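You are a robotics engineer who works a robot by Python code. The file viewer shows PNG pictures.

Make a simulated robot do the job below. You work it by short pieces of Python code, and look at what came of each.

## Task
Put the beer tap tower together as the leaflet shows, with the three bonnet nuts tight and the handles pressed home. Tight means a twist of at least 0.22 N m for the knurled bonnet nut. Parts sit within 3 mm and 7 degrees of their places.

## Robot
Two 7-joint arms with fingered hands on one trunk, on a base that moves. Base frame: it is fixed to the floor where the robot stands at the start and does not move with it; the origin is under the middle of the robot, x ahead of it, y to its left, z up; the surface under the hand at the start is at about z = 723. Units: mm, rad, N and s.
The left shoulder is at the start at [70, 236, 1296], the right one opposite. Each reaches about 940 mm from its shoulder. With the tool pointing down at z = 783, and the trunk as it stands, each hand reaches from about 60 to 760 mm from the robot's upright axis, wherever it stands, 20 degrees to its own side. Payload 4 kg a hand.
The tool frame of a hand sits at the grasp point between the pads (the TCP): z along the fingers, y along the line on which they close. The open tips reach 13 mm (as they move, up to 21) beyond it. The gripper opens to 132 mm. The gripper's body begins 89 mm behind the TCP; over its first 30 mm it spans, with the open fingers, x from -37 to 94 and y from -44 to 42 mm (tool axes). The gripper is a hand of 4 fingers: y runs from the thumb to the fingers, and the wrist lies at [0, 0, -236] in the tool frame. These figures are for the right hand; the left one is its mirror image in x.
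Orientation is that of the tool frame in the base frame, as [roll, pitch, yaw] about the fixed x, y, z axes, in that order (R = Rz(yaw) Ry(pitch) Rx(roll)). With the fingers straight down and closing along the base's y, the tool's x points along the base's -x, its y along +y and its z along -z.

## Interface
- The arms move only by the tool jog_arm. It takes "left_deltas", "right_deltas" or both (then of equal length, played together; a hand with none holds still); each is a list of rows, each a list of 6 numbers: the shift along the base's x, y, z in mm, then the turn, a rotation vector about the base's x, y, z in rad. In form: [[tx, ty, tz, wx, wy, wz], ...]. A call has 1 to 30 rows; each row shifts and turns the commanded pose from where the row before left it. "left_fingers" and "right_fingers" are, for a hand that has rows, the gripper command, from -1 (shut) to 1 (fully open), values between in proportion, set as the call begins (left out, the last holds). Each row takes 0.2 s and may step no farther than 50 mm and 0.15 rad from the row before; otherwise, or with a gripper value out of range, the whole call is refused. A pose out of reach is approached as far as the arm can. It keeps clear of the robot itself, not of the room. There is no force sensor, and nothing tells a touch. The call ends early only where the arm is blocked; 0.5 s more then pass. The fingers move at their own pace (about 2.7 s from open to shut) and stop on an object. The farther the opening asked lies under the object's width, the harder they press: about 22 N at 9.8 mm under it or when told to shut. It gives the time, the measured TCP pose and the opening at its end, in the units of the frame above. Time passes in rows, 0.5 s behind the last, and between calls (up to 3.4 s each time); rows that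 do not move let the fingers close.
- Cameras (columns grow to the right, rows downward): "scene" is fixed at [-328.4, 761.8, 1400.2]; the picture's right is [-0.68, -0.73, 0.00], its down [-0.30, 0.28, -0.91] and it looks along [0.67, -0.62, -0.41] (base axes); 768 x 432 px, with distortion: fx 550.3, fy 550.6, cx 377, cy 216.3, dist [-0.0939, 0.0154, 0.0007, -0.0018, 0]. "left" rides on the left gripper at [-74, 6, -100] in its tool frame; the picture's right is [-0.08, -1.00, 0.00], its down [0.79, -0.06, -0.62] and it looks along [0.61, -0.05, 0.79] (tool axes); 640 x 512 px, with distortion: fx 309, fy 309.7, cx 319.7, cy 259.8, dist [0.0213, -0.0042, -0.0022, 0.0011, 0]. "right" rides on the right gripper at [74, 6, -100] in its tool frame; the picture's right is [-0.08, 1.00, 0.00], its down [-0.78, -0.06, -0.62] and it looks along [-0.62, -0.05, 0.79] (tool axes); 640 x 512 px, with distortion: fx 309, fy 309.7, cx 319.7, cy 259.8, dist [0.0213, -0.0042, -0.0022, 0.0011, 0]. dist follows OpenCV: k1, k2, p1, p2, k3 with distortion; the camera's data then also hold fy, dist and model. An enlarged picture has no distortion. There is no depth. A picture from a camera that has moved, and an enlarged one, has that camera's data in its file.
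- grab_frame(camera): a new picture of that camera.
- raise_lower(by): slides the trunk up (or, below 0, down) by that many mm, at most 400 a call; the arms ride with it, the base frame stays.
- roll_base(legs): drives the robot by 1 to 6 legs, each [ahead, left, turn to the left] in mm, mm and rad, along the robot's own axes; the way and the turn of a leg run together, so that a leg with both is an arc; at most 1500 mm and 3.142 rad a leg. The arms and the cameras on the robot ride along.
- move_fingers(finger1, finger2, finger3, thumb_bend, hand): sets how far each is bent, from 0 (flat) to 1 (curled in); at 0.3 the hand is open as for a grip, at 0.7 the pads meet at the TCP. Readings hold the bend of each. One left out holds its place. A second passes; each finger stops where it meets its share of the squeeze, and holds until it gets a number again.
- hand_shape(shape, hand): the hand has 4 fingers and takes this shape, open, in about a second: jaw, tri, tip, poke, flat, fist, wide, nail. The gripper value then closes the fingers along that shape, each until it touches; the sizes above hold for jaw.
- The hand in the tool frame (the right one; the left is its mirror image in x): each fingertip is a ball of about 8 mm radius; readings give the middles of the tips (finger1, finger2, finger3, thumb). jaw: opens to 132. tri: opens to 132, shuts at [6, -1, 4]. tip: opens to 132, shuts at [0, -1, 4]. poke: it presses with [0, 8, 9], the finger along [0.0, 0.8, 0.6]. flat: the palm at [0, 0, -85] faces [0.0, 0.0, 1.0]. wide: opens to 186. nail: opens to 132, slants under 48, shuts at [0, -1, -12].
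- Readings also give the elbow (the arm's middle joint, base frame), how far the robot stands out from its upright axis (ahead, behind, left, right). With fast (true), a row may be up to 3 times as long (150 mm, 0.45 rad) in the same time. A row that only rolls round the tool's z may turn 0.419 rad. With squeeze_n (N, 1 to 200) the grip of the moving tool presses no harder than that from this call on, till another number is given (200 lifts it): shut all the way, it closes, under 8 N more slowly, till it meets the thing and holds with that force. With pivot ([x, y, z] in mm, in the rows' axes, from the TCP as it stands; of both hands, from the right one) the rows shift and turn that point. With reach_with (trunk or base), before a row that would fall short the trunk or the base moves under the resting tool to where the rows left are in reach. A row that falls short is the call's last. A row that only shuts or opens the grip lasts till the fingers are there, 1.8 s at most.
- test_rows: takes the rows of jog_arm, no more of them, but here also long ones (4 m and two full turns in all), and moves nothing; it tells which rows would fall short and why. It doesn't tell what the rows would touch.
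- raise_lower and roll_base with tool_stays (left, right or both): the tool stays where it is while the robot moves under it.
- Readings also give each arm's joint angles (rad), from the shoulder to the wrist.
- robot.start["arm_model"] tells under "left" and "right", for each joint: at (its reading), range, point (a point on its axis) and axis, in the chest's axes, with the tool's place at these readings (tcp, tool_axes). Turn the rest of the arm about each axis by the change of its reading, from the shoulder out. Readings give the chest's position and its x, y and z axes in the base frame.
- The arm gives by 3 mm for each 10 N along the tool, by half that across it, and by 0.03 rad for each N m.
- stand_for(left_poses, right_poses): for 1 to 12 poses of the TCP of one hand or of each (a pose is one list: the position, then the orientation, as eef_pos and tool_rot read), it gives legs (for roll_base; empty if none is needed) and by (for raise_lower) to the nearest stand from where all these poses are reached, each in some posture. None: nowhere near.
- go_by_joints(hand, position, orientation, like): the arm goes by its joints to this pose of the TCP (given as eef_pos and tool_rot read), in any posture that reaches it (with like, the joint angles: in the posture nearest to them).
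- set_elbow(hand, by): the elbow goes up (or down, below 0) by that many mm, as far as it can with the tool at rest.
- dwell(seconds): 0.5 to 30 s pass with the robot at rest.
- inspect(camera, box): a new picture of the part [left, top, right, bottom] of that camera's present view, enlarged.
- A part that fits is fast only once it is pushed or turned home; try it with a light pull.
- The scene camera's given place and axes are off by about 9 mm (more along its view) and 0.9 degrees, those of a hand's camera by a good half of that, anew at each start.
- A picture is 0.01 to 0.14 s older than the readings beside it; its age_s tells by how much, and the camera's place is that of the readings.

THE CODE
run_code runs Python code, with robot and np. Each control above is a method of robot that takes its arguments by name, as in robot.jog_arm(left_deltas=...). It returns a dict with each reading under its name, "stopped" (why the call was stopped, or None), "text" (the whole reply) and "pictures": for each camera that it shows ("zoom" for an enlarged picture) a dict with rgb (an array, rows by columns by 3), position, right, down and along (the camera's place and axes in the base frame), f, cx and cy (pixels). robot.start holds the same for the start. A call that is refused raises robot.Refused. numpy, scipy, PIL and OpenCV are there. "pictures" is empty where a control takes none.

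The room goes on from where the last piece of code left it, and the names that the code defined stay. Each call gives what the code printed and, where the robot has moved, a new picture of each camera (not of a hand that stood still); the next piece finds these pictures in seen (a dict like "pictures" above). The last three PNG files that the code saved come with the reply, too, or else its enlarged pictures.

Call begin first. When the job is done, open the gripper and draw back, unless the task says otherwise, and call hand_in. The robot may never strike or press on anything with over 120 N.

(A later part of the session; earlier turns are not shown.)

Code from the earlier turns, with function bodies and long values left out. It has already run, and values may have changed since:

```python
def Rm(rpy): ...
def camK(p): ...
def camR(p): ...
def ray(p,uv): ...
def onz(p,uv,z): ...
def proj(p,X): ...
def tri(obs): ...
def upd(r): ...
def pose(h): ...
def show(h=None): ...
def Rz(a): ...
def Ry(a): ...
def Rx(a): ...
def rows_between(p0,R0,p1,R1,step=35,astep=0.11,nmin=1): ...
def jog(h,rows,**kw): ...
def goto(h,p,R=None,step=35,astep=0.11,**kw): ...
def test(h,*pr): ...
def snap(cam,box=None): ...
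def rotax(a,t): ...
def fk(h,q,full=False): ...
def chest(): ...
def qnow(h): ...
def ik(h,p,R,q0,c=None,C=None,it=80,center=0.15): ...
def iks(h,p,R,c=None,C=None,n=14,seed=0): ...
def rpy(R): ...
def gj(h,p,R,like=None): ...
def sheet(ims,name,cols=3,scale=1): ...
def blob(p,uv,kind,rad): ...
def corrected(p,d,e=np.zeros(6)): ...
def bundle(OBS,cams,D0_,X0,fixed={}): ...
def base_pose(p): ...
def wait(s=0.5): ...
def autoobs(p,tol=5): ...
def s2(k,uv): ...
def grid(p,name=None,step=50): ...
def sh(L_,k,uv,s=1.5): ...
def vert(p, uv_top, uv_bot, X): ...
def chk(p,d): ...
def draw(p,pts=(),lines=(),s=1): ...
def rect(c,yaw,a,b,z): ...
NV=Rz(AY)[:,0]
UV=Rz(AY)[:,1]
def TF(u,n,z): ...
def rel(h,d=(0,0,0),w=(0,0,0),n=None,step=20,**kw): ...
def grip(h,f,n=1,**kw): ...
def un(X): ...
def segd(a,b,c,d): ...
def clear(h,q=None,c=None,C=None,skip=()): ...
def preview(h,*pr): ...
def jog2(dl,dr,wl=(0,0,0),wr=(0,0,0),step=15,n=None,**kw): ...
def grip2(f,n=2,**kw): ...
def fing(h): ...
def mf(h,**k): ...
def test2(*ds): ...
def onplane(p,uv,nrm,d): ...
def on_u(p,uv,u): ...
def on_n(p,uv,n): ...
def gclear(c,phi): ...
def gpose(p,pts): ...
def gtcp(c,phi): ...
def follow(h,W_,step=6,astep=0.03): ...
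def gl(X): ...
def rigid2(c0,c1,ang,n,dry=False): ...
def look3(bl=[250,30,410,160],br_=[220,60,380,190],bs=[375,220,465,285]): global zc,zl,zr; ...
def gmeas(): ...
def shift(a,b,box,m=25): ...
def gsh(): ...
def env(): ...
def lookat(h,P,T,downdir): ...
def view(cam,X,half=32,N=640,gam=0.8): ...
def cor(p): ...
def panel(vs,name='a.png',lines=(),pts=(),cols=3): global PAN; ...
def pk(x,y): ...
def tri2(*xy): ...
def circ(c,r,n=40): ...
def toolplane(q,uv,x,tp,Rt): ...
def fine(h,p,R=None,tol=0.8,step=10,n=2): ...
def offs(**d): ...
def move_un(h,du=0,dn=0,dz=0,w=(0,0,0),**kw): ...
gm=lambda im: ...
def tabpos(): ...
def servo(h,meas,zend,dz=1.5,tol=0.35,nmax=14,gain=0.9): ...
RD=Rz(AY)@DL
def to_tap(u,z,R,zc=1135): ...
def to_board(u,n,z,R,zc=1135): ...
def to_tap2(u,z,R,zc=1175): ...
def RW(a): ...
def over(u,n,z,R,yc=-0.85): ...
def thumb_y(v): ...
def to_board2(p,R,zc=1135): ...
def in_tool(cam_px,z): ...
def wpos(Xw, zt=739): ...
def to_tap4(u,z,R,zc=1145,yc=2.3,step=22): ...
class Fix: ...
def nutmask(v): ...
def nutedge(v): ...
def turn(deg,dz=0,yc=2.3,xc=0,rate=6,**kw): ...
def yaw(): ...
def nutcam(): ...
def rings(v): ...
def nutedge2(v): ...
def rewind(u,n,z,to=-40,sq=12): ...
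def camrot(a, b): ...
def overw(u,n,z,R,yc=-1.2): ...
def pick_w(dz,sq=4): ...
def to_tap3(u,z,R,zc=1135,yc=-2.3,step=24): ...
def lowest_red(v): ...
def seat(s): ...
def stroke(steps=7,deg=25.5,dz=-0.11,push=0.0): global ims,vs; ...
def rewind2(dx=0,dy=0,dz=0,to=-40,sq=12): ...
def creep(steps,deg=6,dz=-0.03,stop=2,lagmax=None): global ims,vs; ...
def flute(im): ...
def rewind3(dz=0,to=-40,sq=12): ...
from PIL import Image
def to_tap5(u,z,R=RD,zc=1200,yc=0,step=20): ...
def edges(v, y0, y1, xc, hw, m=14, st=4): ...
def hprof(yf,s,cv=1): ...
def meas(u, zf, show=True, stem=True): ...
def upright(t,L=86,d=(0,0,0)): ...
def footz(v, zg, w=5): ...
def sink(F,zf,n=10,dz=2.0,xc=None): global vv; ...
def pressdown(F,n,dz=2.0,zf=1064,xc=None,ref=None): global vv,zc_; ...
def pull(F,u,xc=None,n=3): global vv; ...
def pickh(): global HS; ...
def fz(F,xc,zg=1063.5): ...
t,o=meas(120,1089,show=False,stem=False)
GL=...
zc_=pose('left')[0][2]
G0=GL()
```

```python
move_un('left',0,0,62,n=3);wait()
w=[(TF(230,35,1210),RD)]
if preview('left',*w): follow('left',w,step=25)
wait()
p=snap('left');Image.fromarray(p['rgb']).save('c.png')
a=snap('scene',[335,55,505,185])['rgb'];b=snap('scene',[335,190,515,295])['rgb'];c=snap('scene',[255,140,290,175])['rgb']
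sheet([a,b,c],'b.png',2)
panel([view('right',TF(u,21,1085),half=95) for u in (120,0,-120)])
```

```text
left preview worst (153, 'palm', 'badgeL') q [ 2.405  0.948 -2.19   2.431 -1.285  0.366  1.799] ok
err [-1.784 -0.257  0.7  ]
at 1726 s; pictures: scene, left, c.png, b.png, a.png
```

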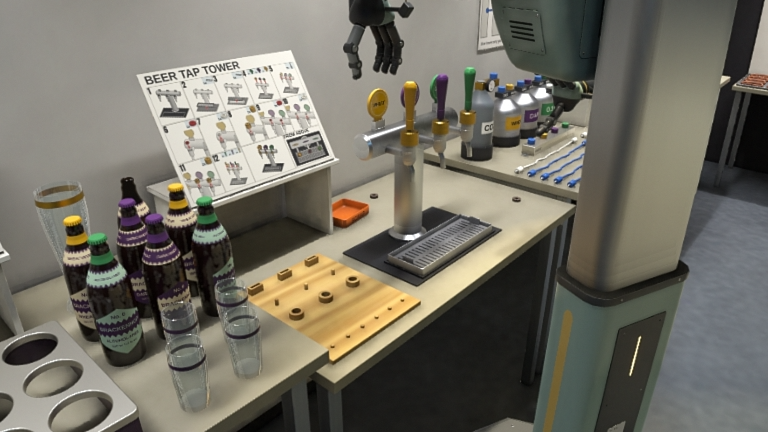

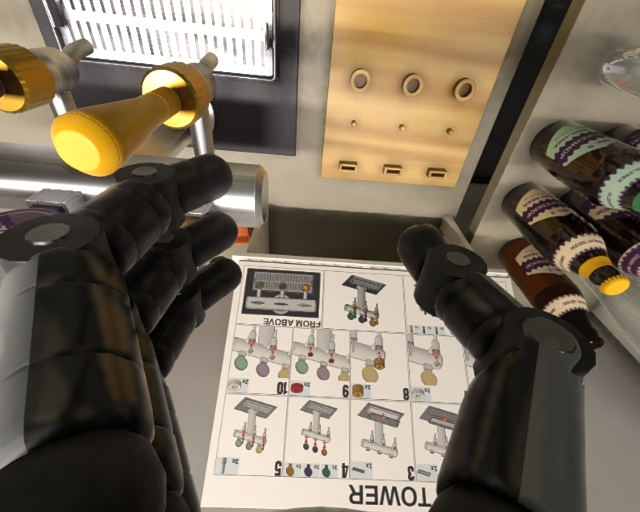

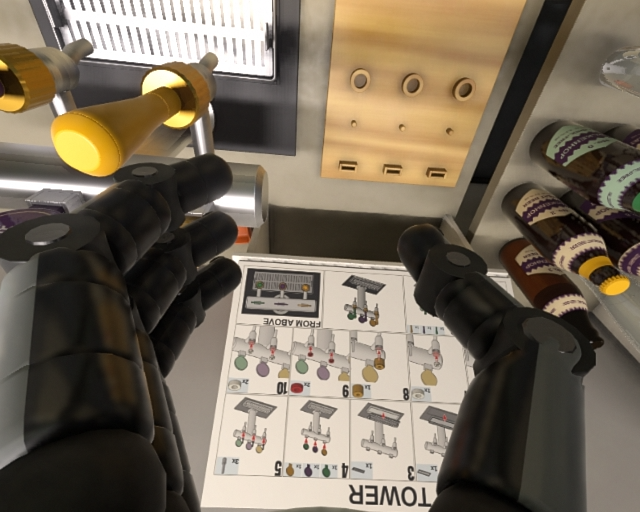

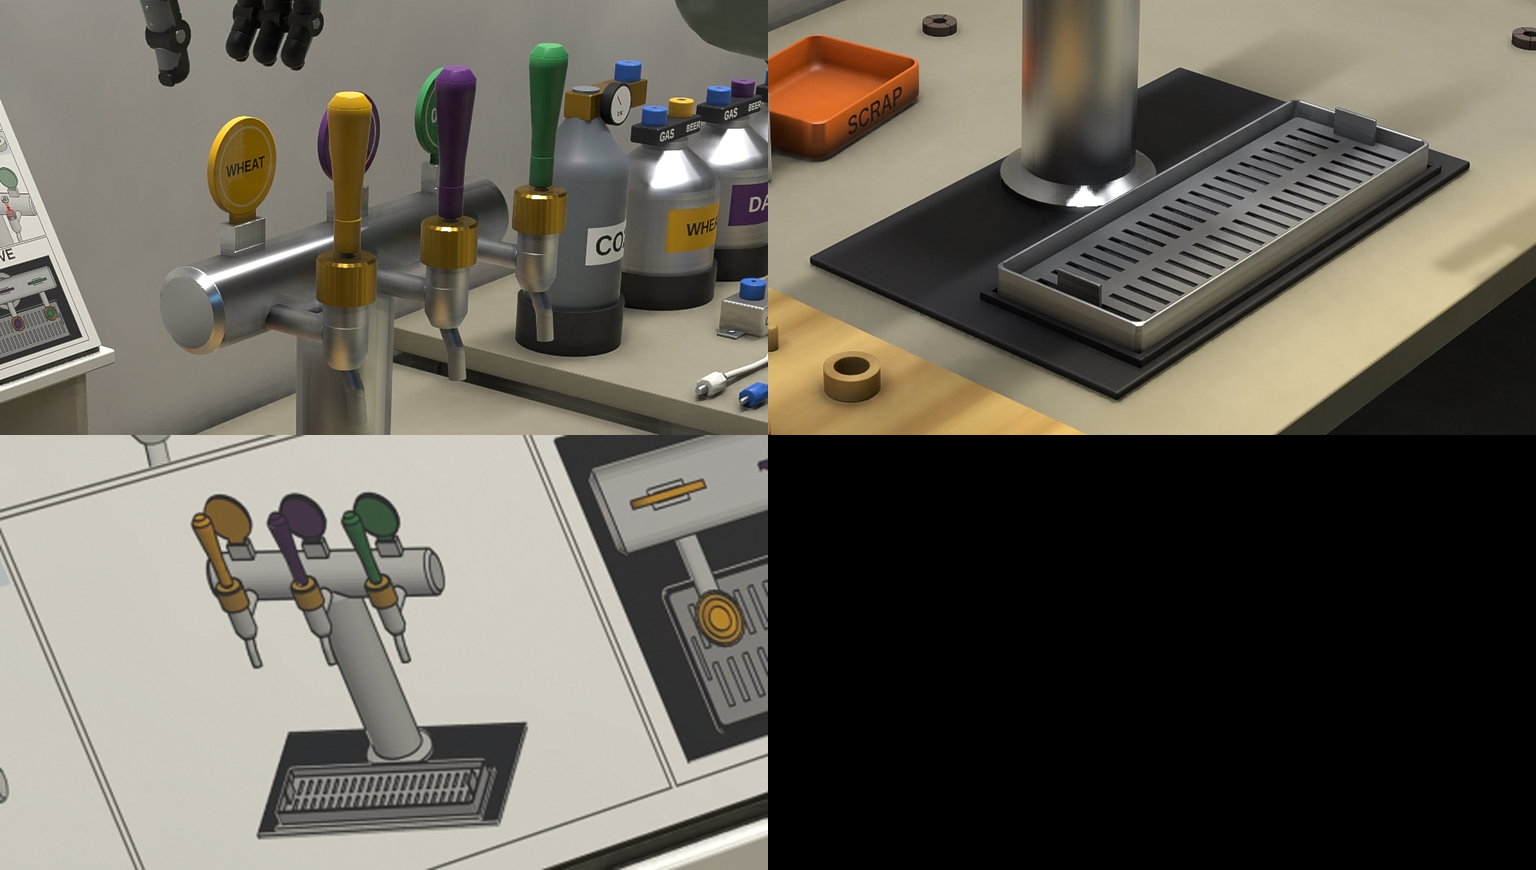

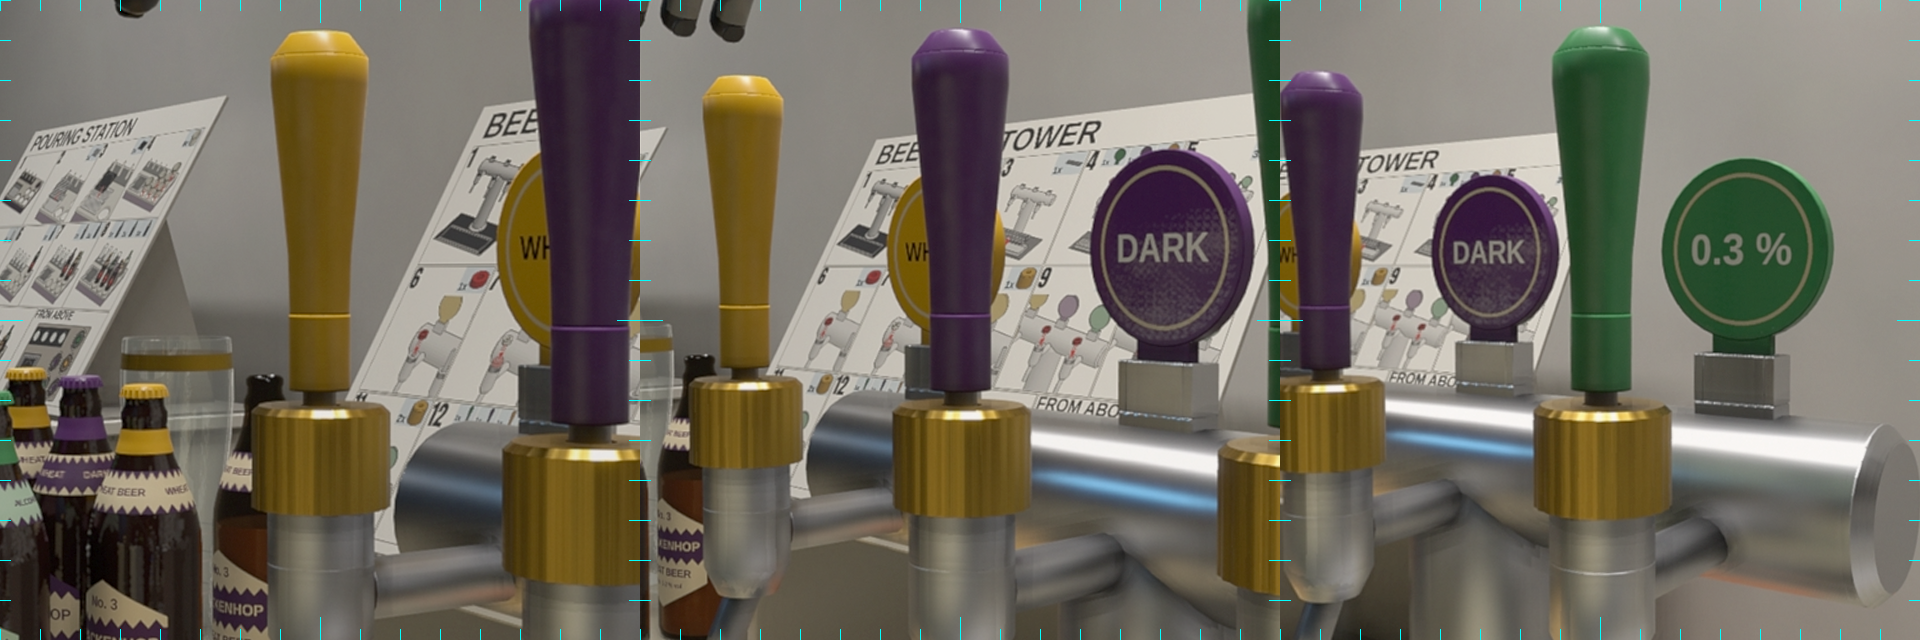

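```python
w=[(TF(325,70,1190),RD),(TF(345,20,1000),RD),(TF(350,-50,960),RD)]
if preview('left',*w): follow('left',w,step=25)
grip('left',1,4,squeeze_n=200)
pr,Rr=pose('right')
tgt=pr-NV*70-UV*50
if preview('right',(tgt,Rr)): goto('right',tgt,Rr,step=15)
grip('right',1,3)
wait(2)
print(un(pose('left')[0]),un(pose('right')[0]),clear('left'),clear('right'))
a=snap('scene',[325,55,525,295])['rgb'];Image.fromarray(a).save('b.png')
```

```text
left preview worst (158, 'palm', 'bar') q [ 1.35   1.402 -2.079  2.418 -1.067 -0.549  1.291] ok
err [3.196 0.558 1.2  ]
left gap 131.9 bend [0.3, 0.3, 0.3, 0.28] tips [[-23.1, 73.9, 4.7], [-0.2, 74.4, 5.6], [22.9, 73.8, 5.5], [0.9, -74.7, 3.8]] pos [404.0, 117.8, 961.3]
right preview worst (220, 'palm', 'tapR') q [ 1.403  1.244 -2.201  1.567 -0.712  1.459  0.039] ok
right err [-0.147 -1.914 -4.5  ] [ 0.058  0.057 -0.227]
right gap 131.0 bend [0.3, 0.3, 0.3, 0.31] tips [[23.2, 74.4, 4.7], [-0.3, 74.7, 4.8], [-22.6, 73.7, 4.8], [-0.1, -76.8, 3.3]] pos [290.3, -495.4, 1090.3]
[350.059 -46.785 961.3  ] [-249.629 -216.926 1090.3  ] [(181, 'palm', 'tapL'), (184, 'palm', 'bar')] [(288, 'palm', 'tapR'), (309, 'palm', 'spoutR')]
at 1737 s; pictures: scene, right, left, b.png
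```

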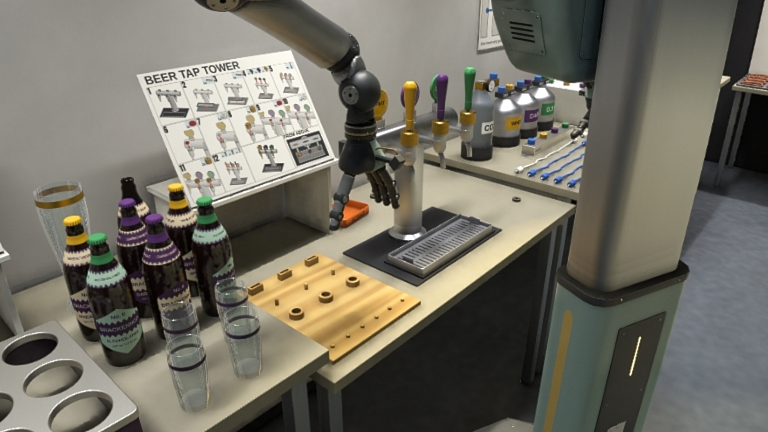

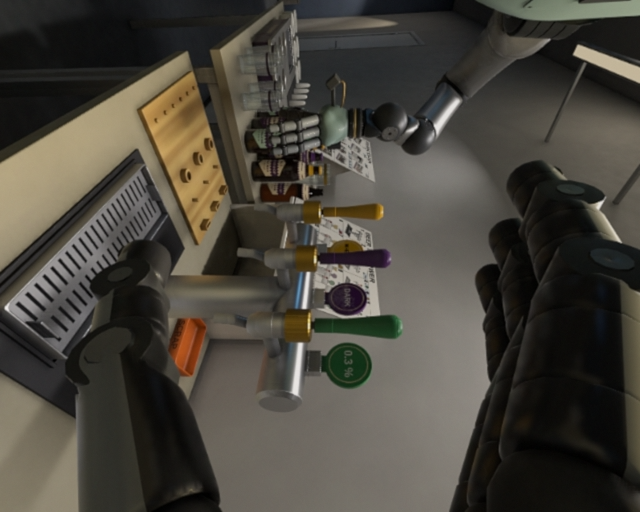

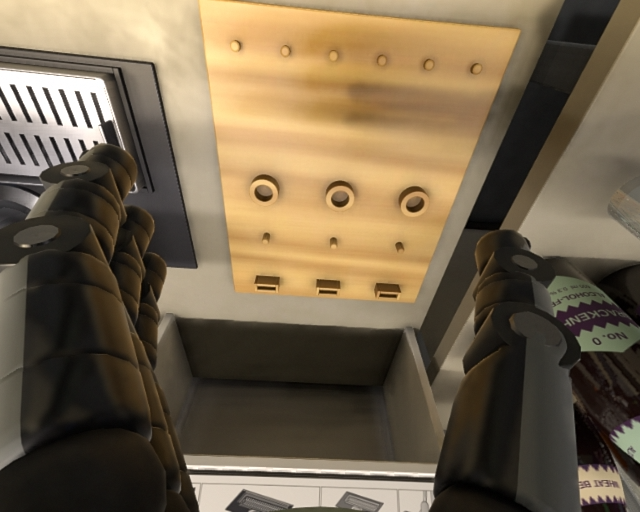

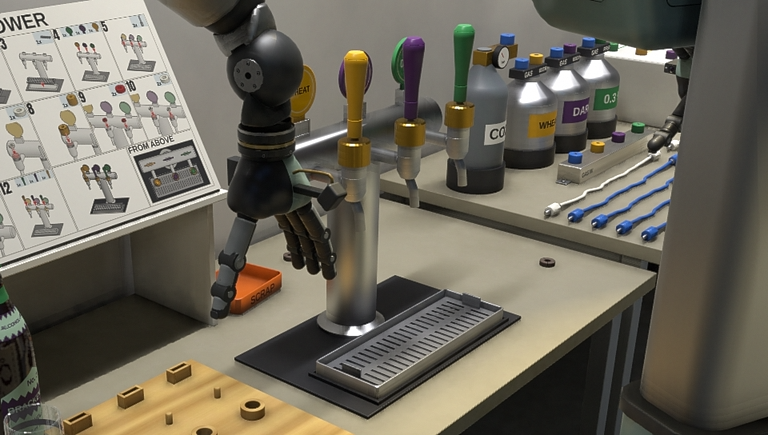

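Request:
hand_in()

```text
Handed in.
```

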